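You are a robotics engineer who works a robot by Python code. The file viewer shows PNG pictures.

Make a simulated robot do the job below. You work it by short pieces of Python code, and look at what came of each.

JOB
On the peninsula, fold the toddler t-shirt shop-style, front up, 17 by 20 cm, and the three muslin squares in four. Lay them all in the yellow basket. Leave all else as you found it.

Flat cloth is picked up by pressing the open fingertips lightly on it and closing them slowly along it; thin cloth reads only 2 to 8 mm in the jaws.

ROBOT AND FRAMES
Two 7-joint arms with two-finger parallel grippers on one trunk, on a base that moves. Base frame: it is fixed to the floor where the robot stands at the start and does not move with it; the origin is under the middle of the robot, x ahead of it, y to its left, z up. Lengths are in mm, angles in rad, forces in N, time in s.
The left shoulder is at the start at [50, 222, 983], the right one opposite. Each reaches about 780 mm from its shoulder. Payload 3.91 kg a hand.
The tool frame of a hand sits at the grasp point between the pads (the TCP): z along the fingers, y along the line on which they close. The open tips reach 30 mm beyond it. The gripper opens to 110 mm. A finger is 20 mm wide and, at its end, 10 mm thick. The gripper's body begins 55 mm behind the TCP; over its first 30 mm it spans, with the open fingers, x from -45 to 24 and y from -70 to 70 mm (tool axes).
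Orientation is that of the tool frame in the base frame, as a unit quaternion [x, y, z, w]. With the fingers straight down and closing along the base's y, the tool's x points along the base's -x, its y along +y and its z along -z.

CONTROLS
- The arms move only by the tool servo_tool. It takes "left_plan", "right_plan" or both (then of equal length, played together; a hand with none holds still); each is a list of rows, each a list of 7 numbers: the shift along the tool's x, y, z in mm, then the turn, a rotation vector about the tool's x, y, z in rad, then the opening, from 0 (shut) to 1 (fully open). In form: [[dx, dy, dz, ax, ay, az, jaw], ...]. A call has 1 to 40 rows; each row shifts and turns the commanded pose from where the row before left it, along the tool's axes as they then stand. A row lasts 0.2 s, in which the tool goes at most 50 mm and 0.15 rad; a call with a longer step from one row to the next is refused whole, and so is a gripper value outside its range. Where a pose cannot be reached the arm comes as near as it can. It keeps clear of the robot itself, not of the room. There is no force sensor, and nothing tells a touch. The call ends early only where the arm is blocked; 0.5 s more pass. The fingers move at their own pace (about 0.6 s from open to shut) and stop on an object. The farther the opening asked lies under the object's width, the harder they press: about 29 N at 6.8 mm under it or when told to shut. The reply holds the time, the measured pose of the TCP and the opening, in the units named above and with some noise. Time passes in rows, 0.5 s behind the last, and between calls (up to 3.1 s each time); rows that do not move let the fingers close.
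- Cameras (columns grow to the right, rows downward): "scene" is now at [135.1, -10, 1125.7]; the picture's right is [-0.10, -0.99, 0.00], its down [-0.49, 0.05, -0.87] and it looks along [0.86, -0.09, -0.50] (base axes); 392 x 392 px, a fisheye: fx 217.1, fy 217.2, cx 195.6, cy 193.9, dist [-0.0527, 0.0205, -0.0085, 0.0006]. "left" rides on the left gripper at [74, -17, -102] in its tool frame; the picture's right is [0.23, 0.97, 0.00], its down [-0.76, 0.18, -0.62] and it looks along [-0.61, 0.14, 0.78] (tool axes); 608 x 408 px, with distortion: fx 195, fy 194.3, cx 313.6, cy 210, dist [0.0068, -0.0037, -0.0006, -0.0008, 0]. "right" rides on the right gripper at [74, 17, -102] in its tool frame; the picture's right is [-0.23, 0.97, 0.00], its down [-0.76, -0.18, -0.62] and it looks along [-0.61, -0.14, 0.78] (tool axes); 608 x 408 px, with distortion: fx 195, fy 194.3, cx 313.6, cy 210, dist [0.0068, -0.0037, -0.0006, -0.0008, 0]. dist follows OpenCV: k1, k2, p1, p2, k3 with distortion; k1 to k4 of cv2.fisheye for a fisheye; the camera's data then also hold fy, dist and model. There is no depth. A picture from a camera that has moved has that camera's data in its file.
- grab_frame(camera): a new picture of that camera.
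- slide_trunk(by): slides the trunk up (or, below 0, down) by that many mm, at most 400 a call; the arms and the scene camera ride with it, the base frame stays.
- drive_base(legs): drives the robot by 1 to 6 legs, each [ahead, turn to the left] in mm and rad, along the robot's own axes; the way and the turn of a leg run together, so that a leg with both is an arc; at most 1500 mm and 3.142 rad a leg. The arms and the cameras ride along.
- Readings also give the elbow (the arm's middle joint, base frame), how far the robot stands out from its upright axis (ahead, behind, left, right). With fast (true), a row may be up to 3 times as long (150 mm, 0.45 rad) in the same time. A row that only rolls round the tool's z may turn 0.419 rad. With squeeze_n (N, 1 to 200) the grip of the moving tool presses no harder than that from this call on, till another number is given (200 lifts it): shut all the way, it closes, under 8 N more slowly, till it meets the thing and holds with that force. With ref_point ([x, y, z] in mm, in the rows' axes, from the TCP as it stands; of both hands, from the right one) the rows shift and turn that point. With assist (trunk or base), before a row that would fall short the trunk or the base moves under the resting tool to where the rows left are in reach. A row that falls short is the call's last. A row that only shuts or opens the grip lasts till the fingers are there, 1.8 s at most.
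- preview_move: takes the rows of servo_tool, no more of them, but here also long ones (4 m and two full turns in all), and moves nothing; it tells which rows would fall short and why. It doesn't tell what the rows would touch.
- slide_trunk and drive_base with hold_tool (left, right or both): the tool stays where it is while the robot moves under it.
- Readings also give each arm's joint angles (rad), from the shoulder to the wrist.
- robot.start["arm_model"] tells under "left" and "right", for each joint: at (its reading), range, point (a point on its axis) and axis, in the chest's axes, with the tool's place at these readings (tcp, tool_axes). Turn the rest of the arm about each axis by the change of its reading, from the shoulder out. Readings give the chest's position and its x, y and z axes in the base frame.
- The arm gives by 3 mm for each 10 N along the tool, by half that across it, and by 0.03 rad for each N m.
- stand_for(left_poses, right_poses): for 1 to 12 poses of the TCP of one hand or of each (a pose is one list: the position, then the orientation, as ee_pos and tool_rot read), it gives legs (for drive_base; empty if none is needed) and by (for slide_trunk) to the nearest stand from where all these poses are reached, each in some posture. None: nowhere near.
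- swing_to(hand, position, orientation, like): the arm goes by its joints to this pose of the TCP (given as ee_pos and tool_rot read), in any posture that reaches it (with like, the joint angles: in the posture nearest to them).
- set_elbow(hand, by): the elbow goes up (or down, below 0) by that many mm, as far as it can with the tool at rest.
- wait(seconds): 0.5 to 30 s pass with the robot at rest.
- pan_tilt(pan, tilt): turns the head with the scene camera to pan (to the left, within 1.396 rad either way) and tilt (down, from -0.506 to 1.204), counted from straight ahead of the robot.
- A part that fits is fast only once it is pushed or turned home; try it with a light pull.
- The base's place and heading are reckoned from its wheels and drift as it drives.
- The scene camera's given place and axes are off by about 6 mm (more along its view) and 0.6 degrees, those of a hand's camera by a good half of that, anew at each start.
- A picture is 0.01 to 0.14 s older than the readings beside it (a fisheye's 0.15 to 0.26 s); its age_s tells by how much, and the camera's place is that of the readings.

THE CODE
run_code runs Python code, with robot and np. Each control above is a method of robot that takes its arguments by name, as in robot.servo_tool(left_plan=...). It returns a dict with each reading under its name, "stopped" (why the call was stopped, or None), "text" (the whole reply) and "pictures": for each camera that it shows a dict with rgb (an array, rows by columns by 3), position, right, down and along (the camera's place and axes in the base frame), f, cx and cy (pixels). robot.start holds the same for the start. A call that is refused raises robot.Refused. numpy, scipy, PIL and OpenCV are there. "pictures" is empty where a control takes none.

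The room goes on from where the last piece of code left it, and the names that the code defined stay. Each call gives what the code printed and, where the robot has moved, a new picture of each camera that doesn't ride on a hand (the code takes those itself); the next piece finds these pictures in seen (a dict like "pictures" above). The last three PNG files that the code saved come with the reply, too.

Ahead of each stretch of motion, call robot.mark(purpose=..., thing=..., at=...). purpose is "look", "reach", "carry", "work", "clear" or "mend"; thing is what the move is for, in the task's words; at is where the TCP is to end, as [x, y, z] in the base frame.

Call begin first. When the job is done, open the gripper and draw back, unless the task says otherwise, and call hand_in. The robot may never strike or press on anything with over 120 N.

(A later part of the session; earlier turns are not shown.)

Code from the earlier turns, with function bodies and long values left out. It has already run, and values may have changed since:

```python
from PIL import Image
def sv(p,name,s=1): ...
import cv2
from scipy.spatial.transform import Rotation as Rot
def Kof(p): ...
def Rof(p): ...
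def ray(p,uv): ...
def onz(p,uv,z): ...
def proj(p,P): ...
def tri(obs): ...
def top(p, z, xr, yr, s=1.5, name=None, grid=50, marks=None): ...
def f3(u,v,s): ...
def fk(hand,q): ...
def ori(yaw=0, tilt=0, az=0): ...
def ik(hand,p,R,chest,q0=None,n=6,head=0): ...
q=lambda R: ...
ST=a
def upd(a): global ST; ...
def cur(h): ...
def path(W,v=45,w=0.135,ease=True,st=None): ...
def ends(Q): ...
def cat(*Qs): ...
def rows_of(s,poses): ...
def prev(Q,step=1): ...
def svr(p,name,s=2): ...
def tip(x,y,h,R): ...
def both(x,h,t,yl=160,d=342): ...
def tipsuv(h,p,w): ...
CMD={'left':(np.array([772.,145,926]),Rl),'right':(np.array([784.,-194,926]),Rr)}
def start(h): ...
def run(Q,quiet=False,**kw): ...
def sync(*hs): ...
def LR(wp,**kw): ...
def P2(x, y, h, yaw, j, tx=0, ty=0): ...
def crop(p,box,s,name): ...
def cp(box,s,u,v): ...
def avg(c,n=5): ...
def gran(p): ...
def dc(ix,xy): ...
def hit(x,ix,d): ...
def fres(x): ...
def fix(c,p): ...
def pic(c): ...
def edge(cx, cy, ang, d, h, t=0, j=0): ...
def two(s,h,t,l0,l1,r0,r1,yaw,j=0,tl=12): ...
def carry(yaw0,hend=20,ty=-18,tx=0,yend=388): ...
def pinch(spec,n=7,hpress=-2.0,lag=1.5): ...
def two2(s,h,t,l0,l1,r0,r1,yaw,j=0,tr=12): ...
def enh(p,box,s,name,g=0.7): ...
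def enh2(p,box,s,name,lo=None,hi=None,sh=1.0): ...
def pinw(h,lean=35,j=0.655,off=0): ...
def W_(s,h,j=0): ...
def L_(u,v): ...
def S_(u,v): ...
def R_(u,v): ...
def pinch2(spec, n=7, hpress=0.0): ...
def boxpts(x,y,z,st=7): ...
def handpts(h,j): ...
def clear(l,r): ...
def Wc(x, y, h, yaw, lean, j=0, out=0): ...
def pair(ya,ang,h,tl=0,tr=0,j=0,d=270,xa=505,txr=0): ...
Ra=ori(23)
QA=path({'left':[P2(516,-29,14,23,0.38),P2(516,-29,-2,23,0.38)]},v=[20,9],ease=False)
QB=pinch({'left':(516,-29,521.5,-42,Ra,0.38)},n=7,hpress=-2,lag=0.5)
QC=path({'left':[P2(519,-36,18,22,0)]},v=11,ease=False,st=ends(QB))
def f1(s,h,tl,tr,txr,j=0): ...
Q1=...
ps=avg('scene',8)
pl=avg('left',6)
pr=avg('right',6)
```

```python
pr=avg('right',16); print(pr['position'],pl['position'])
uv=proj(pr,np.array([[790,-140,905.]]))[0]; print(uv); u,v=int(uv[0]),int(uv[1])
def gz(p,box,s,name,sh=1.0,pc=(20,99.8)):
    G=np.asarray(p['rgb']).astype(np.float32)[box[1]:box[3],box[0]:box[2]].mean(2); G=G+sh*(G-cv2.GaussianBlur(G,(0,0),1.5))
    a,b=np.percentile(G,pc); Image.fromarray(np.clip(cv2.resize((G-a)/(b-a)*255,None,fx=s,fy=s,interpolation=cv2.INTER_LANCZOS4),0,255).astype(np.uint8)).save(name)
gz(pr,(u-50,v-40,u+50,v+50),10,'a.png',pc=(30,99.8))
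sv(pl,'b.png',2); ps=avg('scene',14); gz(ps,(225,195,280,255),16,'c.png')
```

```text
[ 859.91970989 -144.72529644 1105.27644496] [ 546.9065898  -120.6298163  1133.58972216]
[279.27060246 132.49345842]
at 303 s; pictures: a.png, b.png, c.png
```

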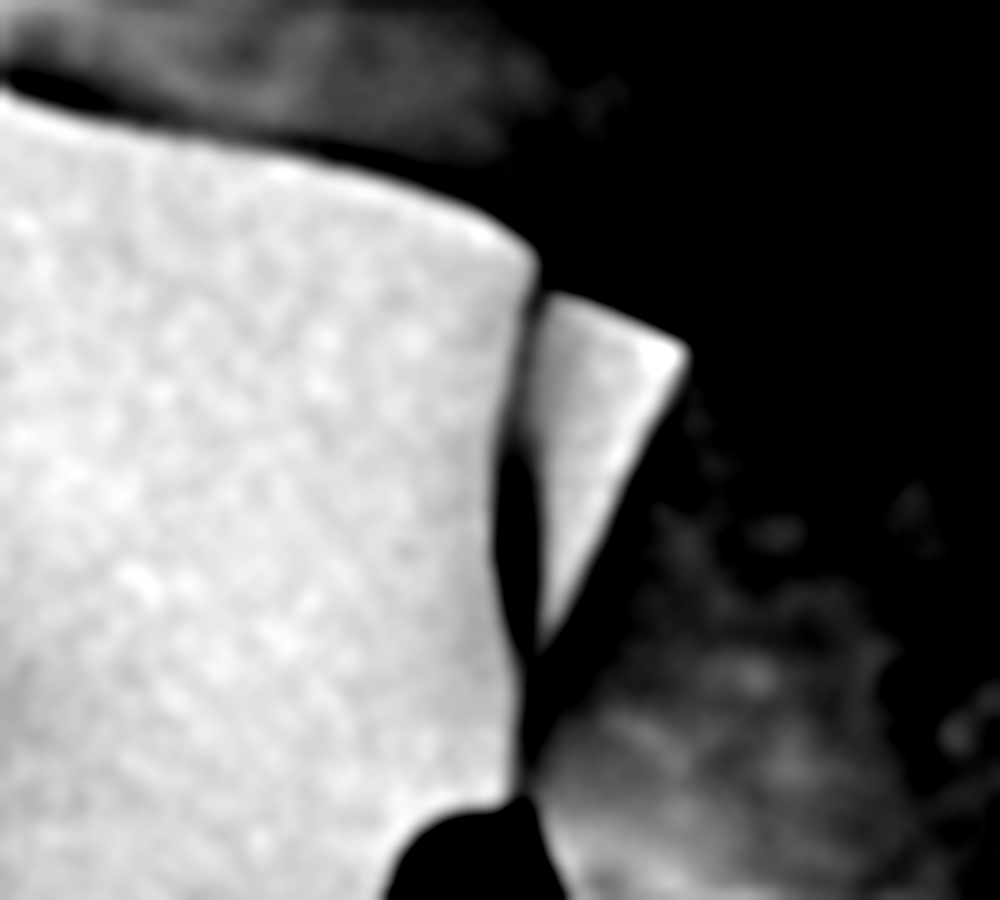

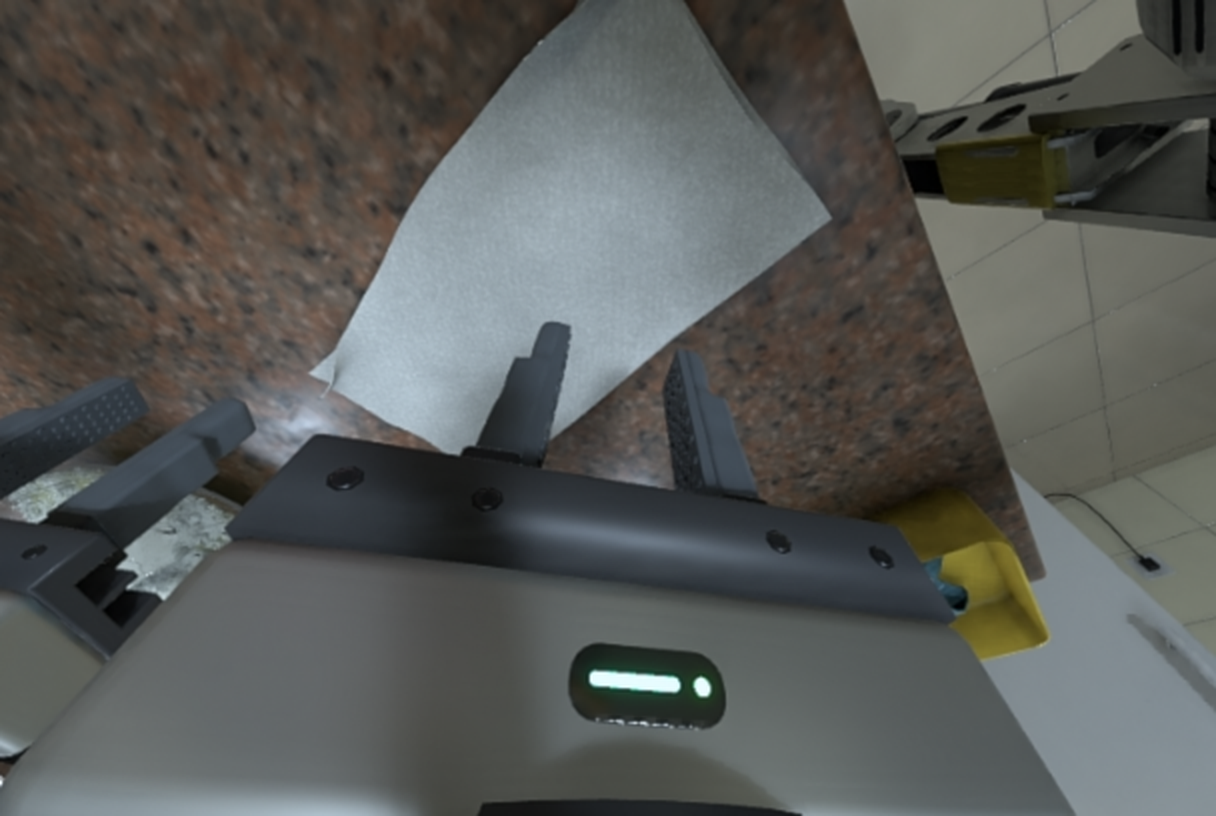

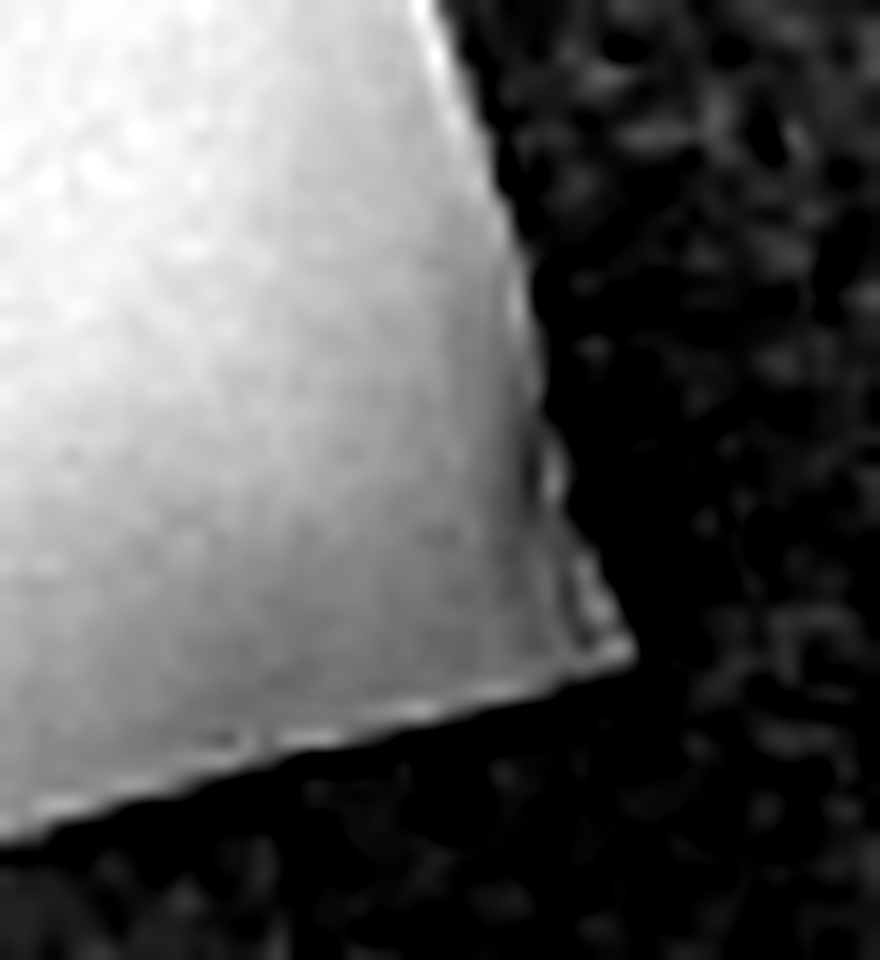

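```python
def ec(x,y,h,yaw,j,along,side,ang=5):
    # lean in the strip's axes: along = tips toward the far end, side = tips toward the left
    Z=Rot.from_euler('z',ang,degrees=True).as_matrix(); R=Z@P2(0,0,0,yaw,0,along,side)[1]; return (tip(x,y,h,R),R,j)
for sl in (-18,-22,-25):
    print(sl,clear(ec(779,-23,3,90,.42,0,sl),ec(791,-129,-2,-270,.42,-1.2,0)),clear(ec(650,-34,90,90,0,0,sl+6),ec(660,-140,90,-270,0,0,6)))
QA=LR([(P2(700,-10,85,68,0.4,0,-14),P2(796,-180,70,-200,0.4)),(ec(765,-12,62,86,.42,0,-22),ec(794,-155,52,-248,.42,0,2)),(ec(779,-23,40,90,.42,0,-24),ec(791,-129,32,-270,.42,-1.2,0))],v=45,w=0.147)
QB=LR([(ec(779,-23,3,90,.42,0,-24),ec(791,-129,-2,-270,.42,-1.2,0))],v=14,st=ends(QA))
QC=LR([(ec(735,-27,55,90,0,0,-22),ec(747,-133,52,-270,0,0,2)),(ec(660,-33,92,90,0,0,-20),ec(673,-138,90,-270,0,0,4)),(ec(570,-41,55,90,0,8,-20),ec(584,-144,53,-270,0,8,4)),(ec(527,-44,22,90,0,10,-20),ec(541,-147,20,-270,0,10,4)),(ec(490,-47,20,90,.3,3,-20),ec(504,-150,18,-270,.3,3,4))],v=40,st=ends(QB))
Q=cat(QA,QB,QC); print(len(QA['left']),len(Q['left']),prev(Q)['text'][:700]); print([clear(l,r)[0] for l,r in list(zip(Q['left'],Q['right']))[::2]])
```

```text
-18 (np.float64(2.6), np.float64(-0.1), np.float64(-2.7)) (np.float64(2.0), np.float64(87.9), np.float64(89.0))
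-22 (np.float64(11.0), np.float64(-0.7), np.float64(-2.7)) (np.float64(10.3), np.float64(87.2), np.float64(89.0))
-25 (np.float64(19.0), np.float64(-1.2), np.float64(-2.7)) (np.float64(18.3), np.float64(86.7), np.float64(89.0))
preview 30 rows, step 1 : every row is in reach
16 30 every row is in reach
[np.float64(64.2), np.float64(63.1), np.float64(60.6), np.float64(64.8), np.float64(66.0), np.float64(50.1), np.float64(45.7), np.float64(24.3), np.float64(16.6), np.float64(16.3), np.float64(16.5), np.float64(16.4), np.float64(15.3), np.float64(13.0), np.float64(13.2)]
at 303 s; pictures: scene
```

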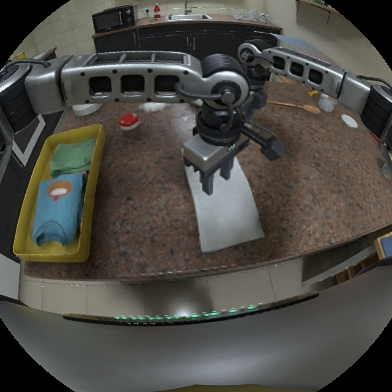

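```python
robot.mark(purpose='reach',thing='white muslin square',at=QB['right'][-1][0].round().tolist())
run(QA)
pl=avg('left',8); pr=avg('right',12)
top(pl,904,(700,860),(-180,40),5,'a.png',20); top(pr,903,(720,850),(-200,-50),6,'b.png',20); sv(pl,'c.png',2)
p,R,_=cur('right'); print('right closing axis',R[:,1].round(4),'cmd',CMD['right'][1][:,1].round(4),'x axis',R[:,0].round(4))
```

```text
left at [776.4 -10.3 966. ] err [-1.5  0.5 -1.4] rot err 0.007 w 46.2 q [1.395, 0.267, -1.611, 1.178, -1.442, 1.082, -0.641]
right at [ 792.8 -128.9  960.8] err [ 1.2  0.  -1.2] rot err 0.004 w 45.5 q [1.426, 0.372, -1.613, 1.127, -1.642, 1.442, 2.244]
clock 306.9 rows 16 chest [245.6, 1.1, 1235.5]
right closing axis [-0.9961 -0.0862  0.017 ] cmd [-0.996  -0.0871  0.0209] x axis [ 8.620e-02 -9.963e-01 -7.000e-04]
at 307 s; pictures: scene, a.png, b.png, c.png
```

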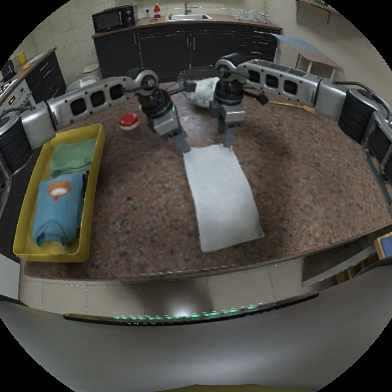

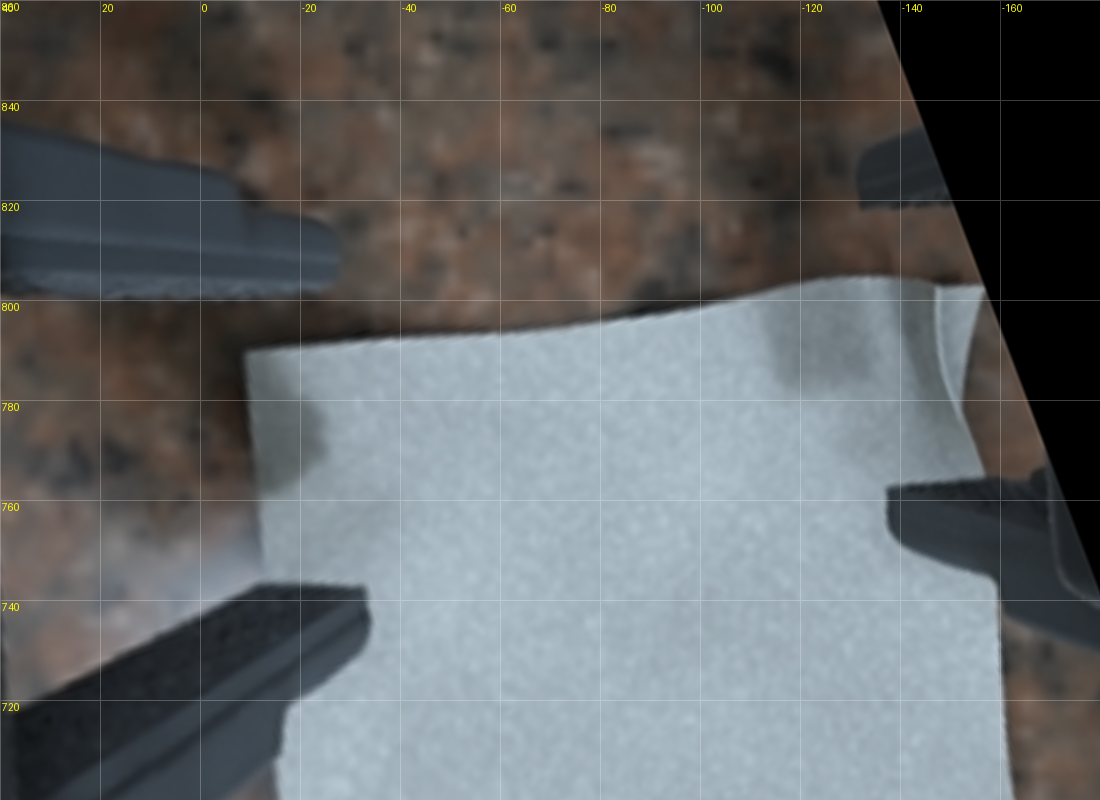

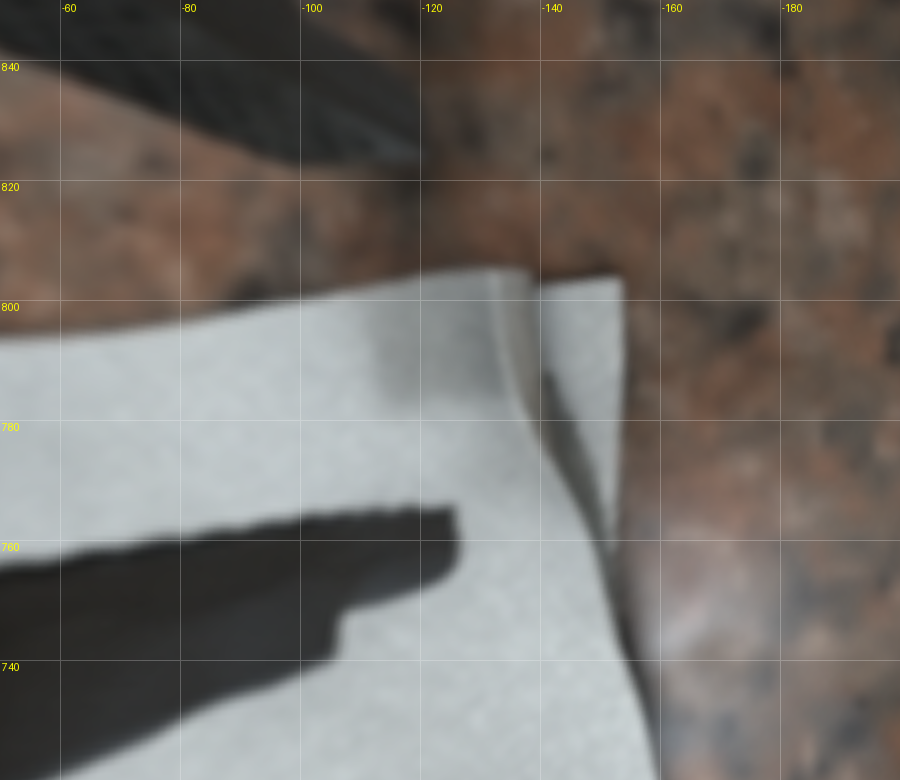

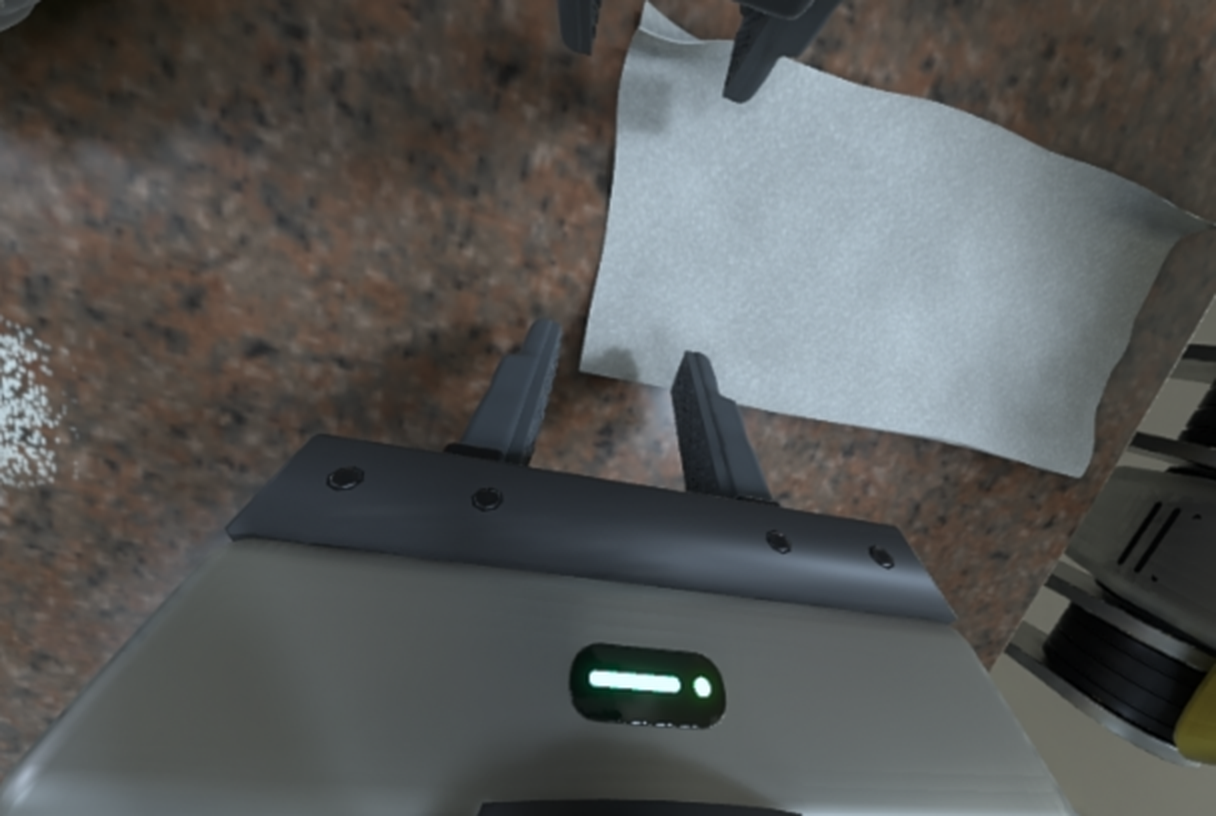

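```python
QB=LR([(ec(780,-26,16,90,.42,-1,-24),ec(790,-129,12,-270,.42,-1.3,0)),(ec(780,-26,3,90,.42,-1,-24),ec(790,-129,-2,-270,.42,-1.3,0))],v=[18,8],ease=False)
n=8; QP={'left':[],'right':[]}
for i in range(1,n+3):
    s=min(1,i/n); sj=float(np.clip((i-0.4)/n,0,1)); e=.25*(i%2)
    QP['left'].append(ec(780-16*s,-26-1.4*s,3-e,90,.42*(1-sj),-1,-24)); QP['right'].append(ec(790-18*s,-129-1.6*s,-2-e,-270,.42*(1-sj),-1.3-1.5*s**2,0))
QL=LR([(ec(761,-27.5,18,90,0,-2,-23),ec(770,-131,14,-270,0,-3,1)),(ec(748,-28,42,90,0,-2,-22),ec(758,-132,39,-270,0,-3,3))],v=[12,20],st=ends(QP))
Q=cat(QB,QP,QL); print(len(Q['left']),prev(Q)['text'][:200],min(clear(l,r)[0] for l,r in list(zip(Q['left'],Q['right']))[::3]))
run(Q)
pl=avg('left',8); pr=avg('right',12); ps=avg('scene',8)
sv(pl,'a.png',2); sv(pr,'b.png',2); enh(ps,(160,110,280,260),7,'c.png',1.0)
```

```text
preview 18 rows, step 1 : every row is in reach
18 every row is in reach 13.3
left at [747.1 -15.6 968.7] err [-1.   1.1 -1.1] rot err 0.011 w 3.0 q [1.415, 0.288, -1.628, 1.295, -1.456, 1.117, -0.538]
right at [ 760.7 -133.4  967.8] err [ 1.   0.  -1.1] rot err 0.007 w 9.2 q [1.447, 0.478, -1.625, 1.312, -1.58, 1.44, 2.313]
clock 311.5 rows 18 chest [245.7, 1.1, 1232.8]
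at 312 s; pictures: scene, a.png, b.png, c.png
```

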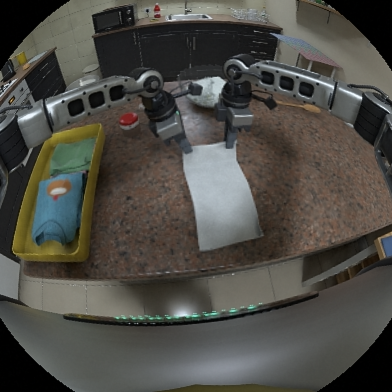

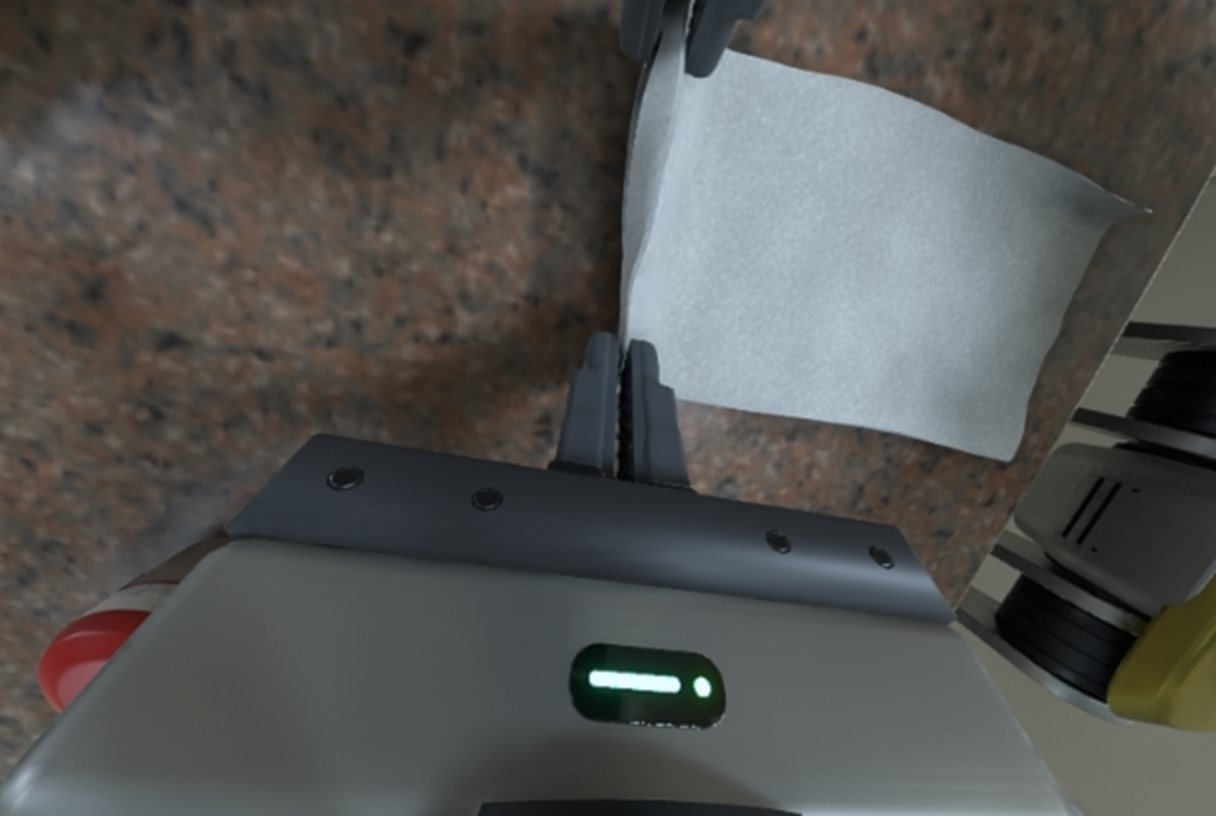

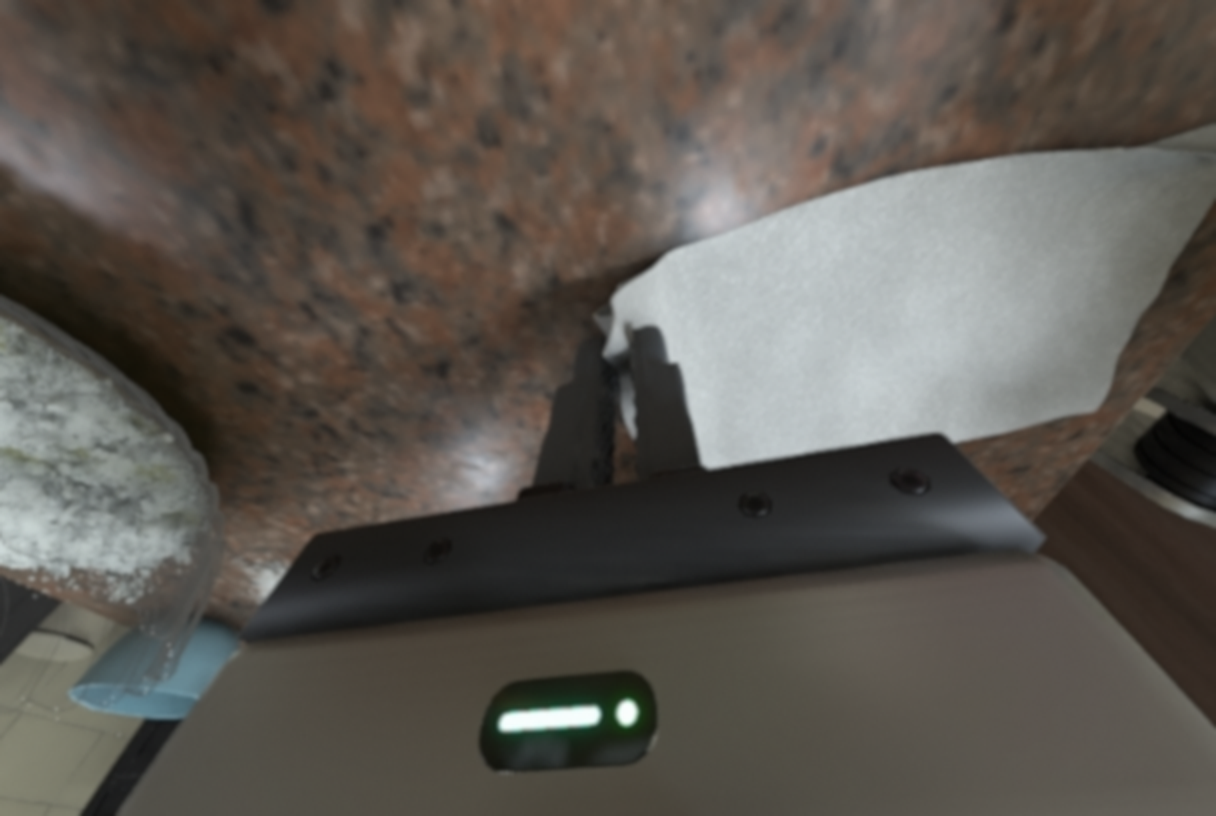

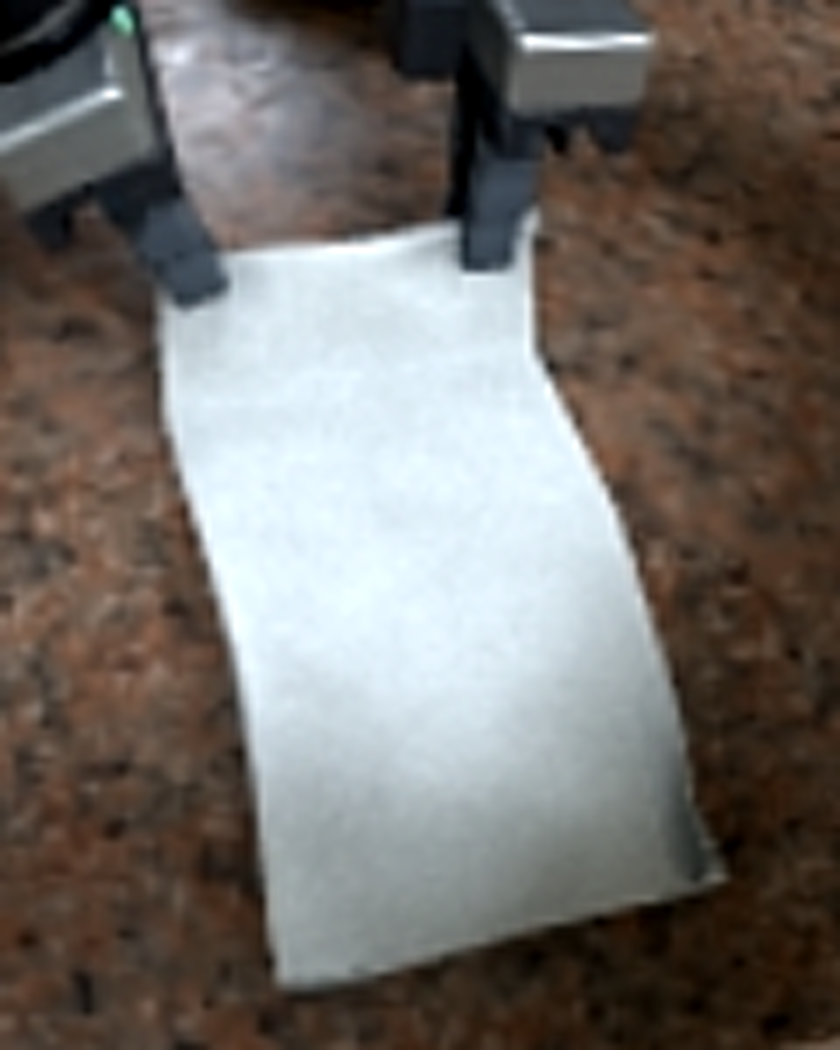

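```python
enh(pr,(270,110,370,230),9,'a.png',0.8); enh(pl,(285,0,385,200),6,'b.png',0.8)
top(ps,903,(460,820),(-220,40),3,'c.png',20)
```

```text
at 312 s; pictures: a.png, b.png, c.png
```

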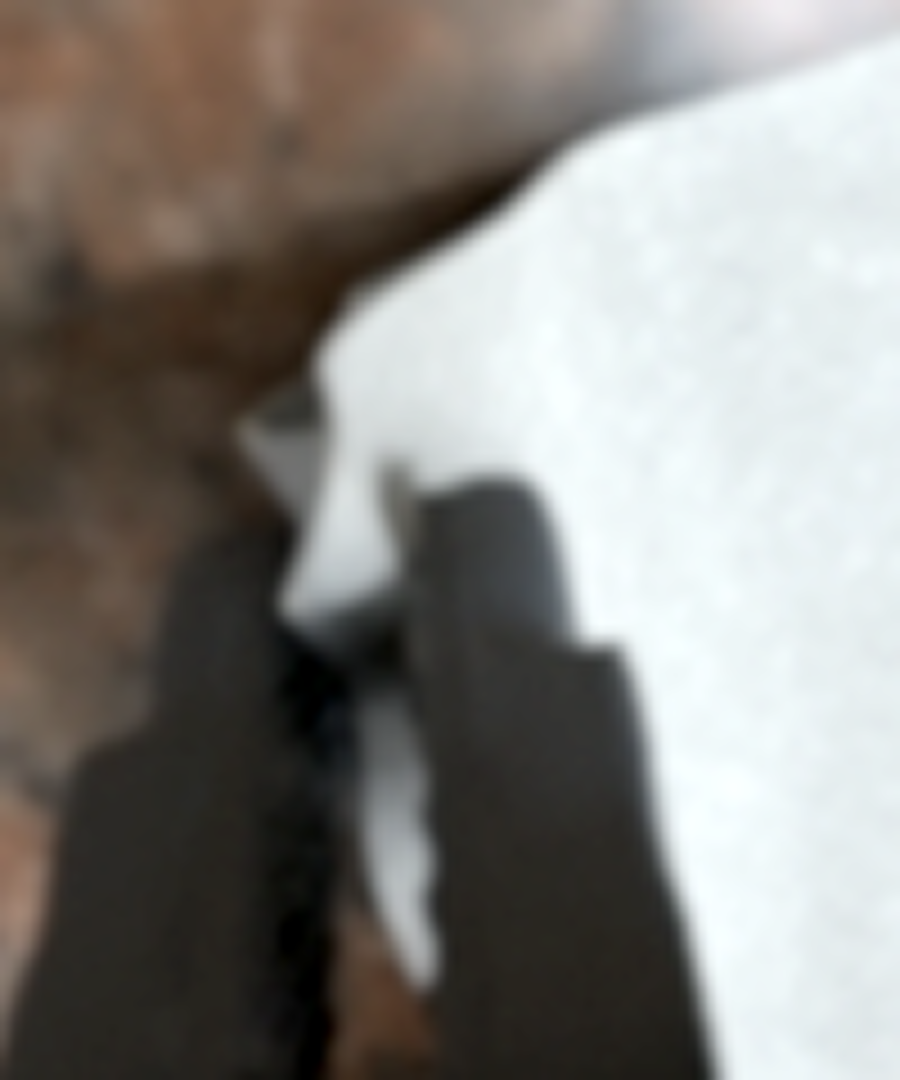

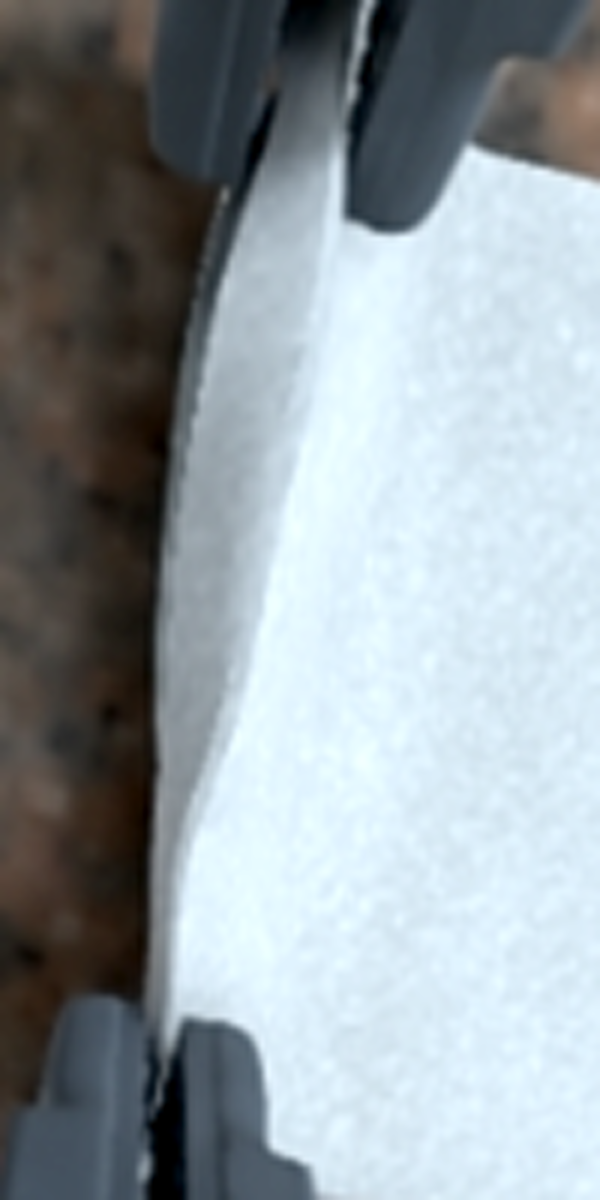

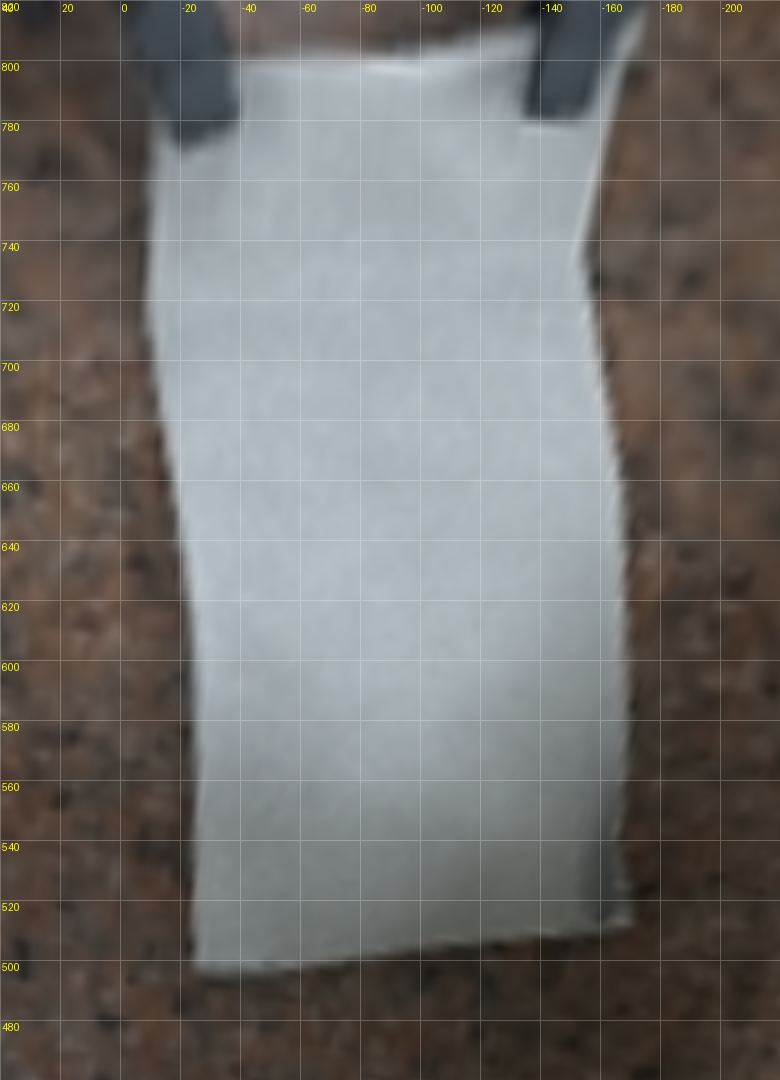

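```python
for z in (903,920,935,945): print(z,onz(pr,(270+240/9,110+430/9),z).round(1),onz(pr,(270+285/9,110+610/9),z).round(1))
L0=ec(763,-27.4,5,90,0,-1,-25)
QA=LR([(ec(759,-27.6,20,90,0,-2,-24),ec(768,-131,17,-270,0,-2,3)),(L0,ec(772,-130.6,1.8,-270,0,-1,3))],v=[20,12],ease=False)
QB={'right':[ec(772,-130.6,1.6,-270,.135,-1,3),ec(771.9,-129.5,1.7,-270,.14,-1,3),ec(771.5,-125.5,1.7,-270,.14,-1,3),ec(771.2,-122,1.6,-270,.14,-1,3),ec(771.2,-122,1.2,-270,.07,-1,3),ec(771.2,-122,0.9,-270,0,-1,3),ec(771.2,-122,1.2,-270,0,-1,3)]}
QB['left']=[L0]*len(QB['right'])
Q=cat(QA,QB); print(len(Q['left']),prev(Q)['text'][:200],min(clear(l,r)[0] for l,r in list(zip(Q['left'],Q['right']))))
```

```text
903 [[ 770.2 -131.7  903. ]] [[ 769.5 -110.5  903. ]]
920 [[ 768.6 -139.7  920. ]] [[ 768.  -120.7  920. ]]
935 [[ 767.2 -146.8  935. ]] [[ 766.6 -129.7  935. ]]
945 [[ 766.2 -151.4  945. ]] [[ 765.7 -135.6  945. ]]
preview 10 rows, step 1 : every row is in reach
10 every row is in reach 15.7
at 312 s; pictures: scene
```

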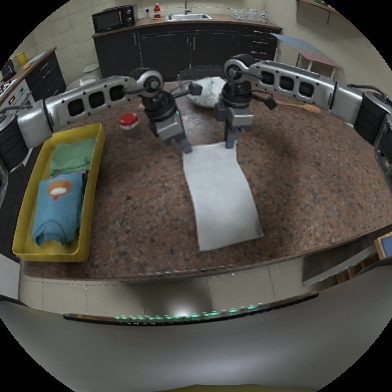

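```python
QA=LR([(ec(759,-27.6,20,90,0,-2,-24),ec(768,-131,17,-270,0,-2,3)),(L0,ec(772,-130.6,2.5,-270,0,-1,3))],v=[20,12],ease=False)
QB={'right':[ec(772,-130.6,3.0,-270,.135,-1,3),ec(771.9,-129.5,3.3,-270,.14,-1,3),ec(771.5,-125.5,3.3,-270,.14,-1,3),ec(771.2,-121.5,3.0,-270,.14,-1,3),ec(771.2,-121.5,2.3,-270,.07,-1,3),ec(771.2,-121.5,1.8,-270,0,-1,3),ec(771.2,-121.5,2.1,-270,0,-1,3)]}
QB['left']=[L0]*len(QB['right'])
QL=LR([(ec(760,-27.5,19,90,0,-2,-24),ec(768,-122,16,-270,0,-3,4)),(ec(746,-28,45,90,0,-2,-23),ec(755,-123,42,-270,0,-3,5))],v=[12,20],st=ends(QB))
robot.mark(purpose='mend',thing='white muslin square',at=QB['right'][-1][0].round().tolist())
run(cat(QA,QB,QL))
pl=avg('left',8); pr=avg('right',12); ps=avg('scene',8)
enh(pr,(270,110,370,230),9,'a.png',0.8); enh(pl,(285,0,385,200),6,'b.png',0.8)
top(ps,903,(460,820),(-220,40),3,'c.png',20)
```

```text
left at [744.9 -15.7 971.3] err [-1.1  0.5 -1.3] rot err 0.004 w 3.0 q [1.412, 0.305, -1.618, 1.323, -1.464, 1.103, -0.529]
right at [ 757.7 -125.2  971. ] err [ 0.9  0.3 -0.8] rot err 0.007 w 8.5 q [1.438, 0.482, -1.602, 1.328, -1.567, 1.433, 2.318]
clock 320.1 rows 14 chest [245.7, 1.2, 1232.8]
at 320 s; pictures: scene, a.png, b.png, c.png
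```

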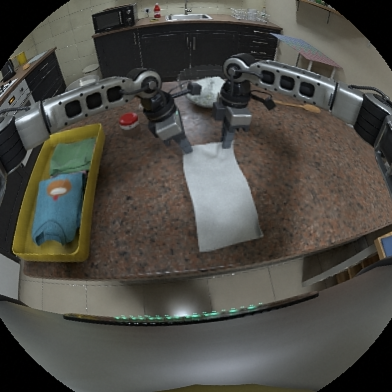

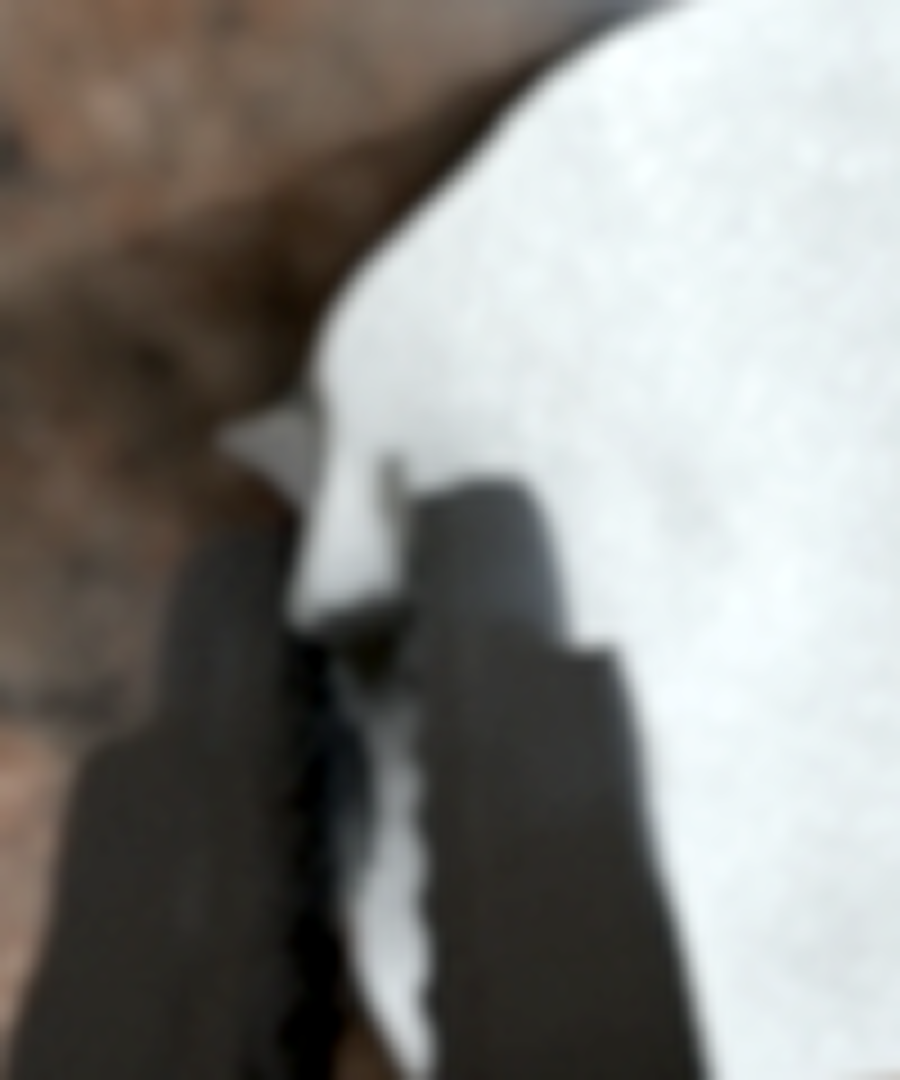

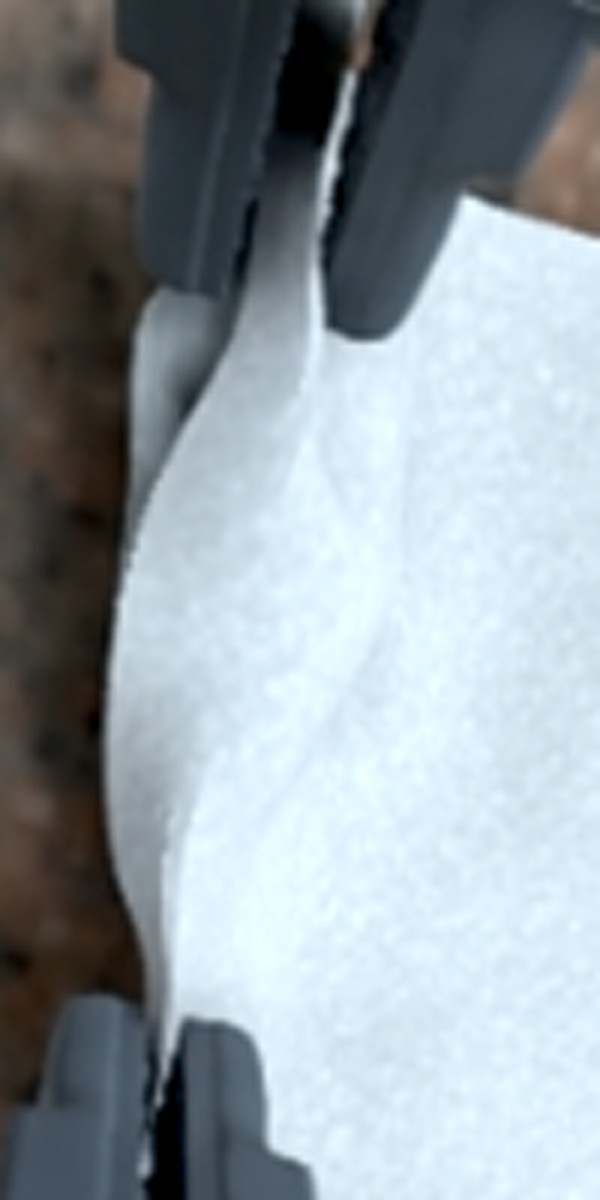

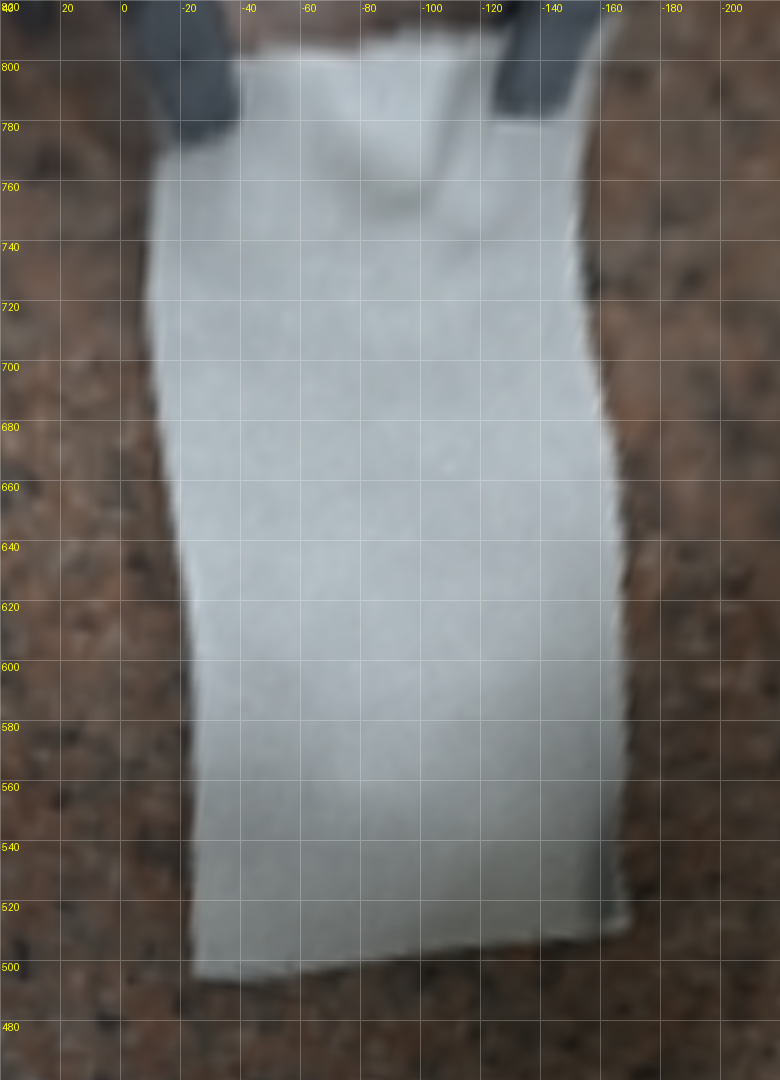

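```python
L0=ec(762,-26.5,7,90,0,-1,-33)
QA=LR([(ec(757,-27.5,24,90,0,-2,-28),ec(767,-129,19,-270,0,-2,3)),(ec(762,-26.8,8,90,0,-1,-31),ec(772,-131,4,-270,0,-1,1))],v=[20,12],ease=False)
QB=LR([(L0,ec(782,-130,6,-270,.42,-1.3,0)),(L0,ec(782.5,-124,13,-270,.42,-1.3,0)),(L0,ec(783,-112,10,-270,.42,-1.3,0)),(L0,ec(783,-111,-2,-270,.42,-1.3,0))],v=[4,9,10,7],ease=False,st=ends(QA))
n=7; QP={'left':[],'right':[]}
for i in range(1,n+3):
    s=min(1,i/n); sj=float(np.clip((i-0.4)/n,0,1)); e=.25*(i%2)
    QP['left'].append(L0); QP['right'].append(ec(783-15*s,-111-1.3*s,-2-e,-270,.42*(1-sj),-1.3-1.5*s**2,0))
QL=LR([(ec(759,-26.8,22,90,0,-2,-30),ec(765,-112.7,16,-270,0,-3,3)),(ec(746,-27.5,47,90,0,-2,-27),ec(752,-114,43,-270,0,-3,7))],v=[12,20],st=ends(QP))
Q=cat(QA,QB,QP,QL); print(len(Q['left']),prev(Q)['text'][:300],[clear(l,r)[0] for l,r in list(zip(Q['left'],Q['right']))[::2]])
```

```text
preview 24 rows, step 1 : every row is in reach
24 every row is in reach [np.float64(27.3), np.float64(36.3), np.float64(39.0), np.float64(32.0), np.float64(20.5), np.float64(20.2), np.float64(20.5), np.float64(20.3), np.float64(20.4), np.float64(20.4), np.float64(20.9), np.float64(23.2)]
at 320 s; pictures: scene
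```

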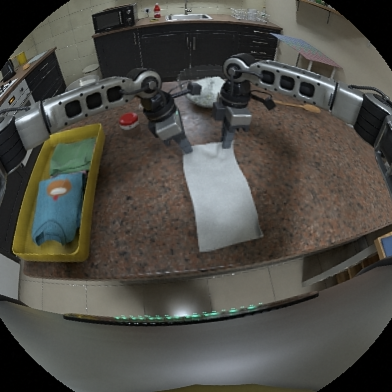

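```python
L0=ec(762,-26.5,7,90,0,-1,-30)
QA=LR([(ec(757,-27.5,24,90,0,-2,-27),ec(767,-129,19,-270,0,-2,3)),(ec(762,-26.8,8,90,0,-1,-29),ec(772,-131,4,-270,0,-1,1))],v=[20,12],ease=False)
QB=LR([(L0,ec(782,-130,6,-270,.42,-1.3,0)),(L0,ec(782.5,-124,15,-270,.42,-1.3,0)),(L0,ec(783,-112,14,-270,.42,-1.3,0))],v=[4,9,10],ease=False,st=ends(QA))
run(cat(QA,QB))
pl=avg('left',8); pr=avg('right',12)
enh(pr,(250,90,390,230),7,'a.png',0.8); top(pr,905,(730,830),(-180,-60),8,'b.png',20); top(pl,905,(720,830),(-170,10),6,'c.png',20)
```

```text
left at [759.4 -11.3 932.3] err [-1.8  0.2 -0.7] rot err 0.009 w 3.0 q [1.29, 0.328, -1.581, 1.243, -1.447, 0.976, -0.689]
right at [ 784.5 -112.   942.5] err [ 0.8 -0.1 -1.5] rot err 0.002 w 46.6 q [1.41, 0.34, -1.644, 1.134, -1.641, 1.408, 2.285]
clock 322.6 rows 9 chest [245.6, 1.1, 1232.8]
at 323 s; pictures: scene, a.png, b.png, c.png
```

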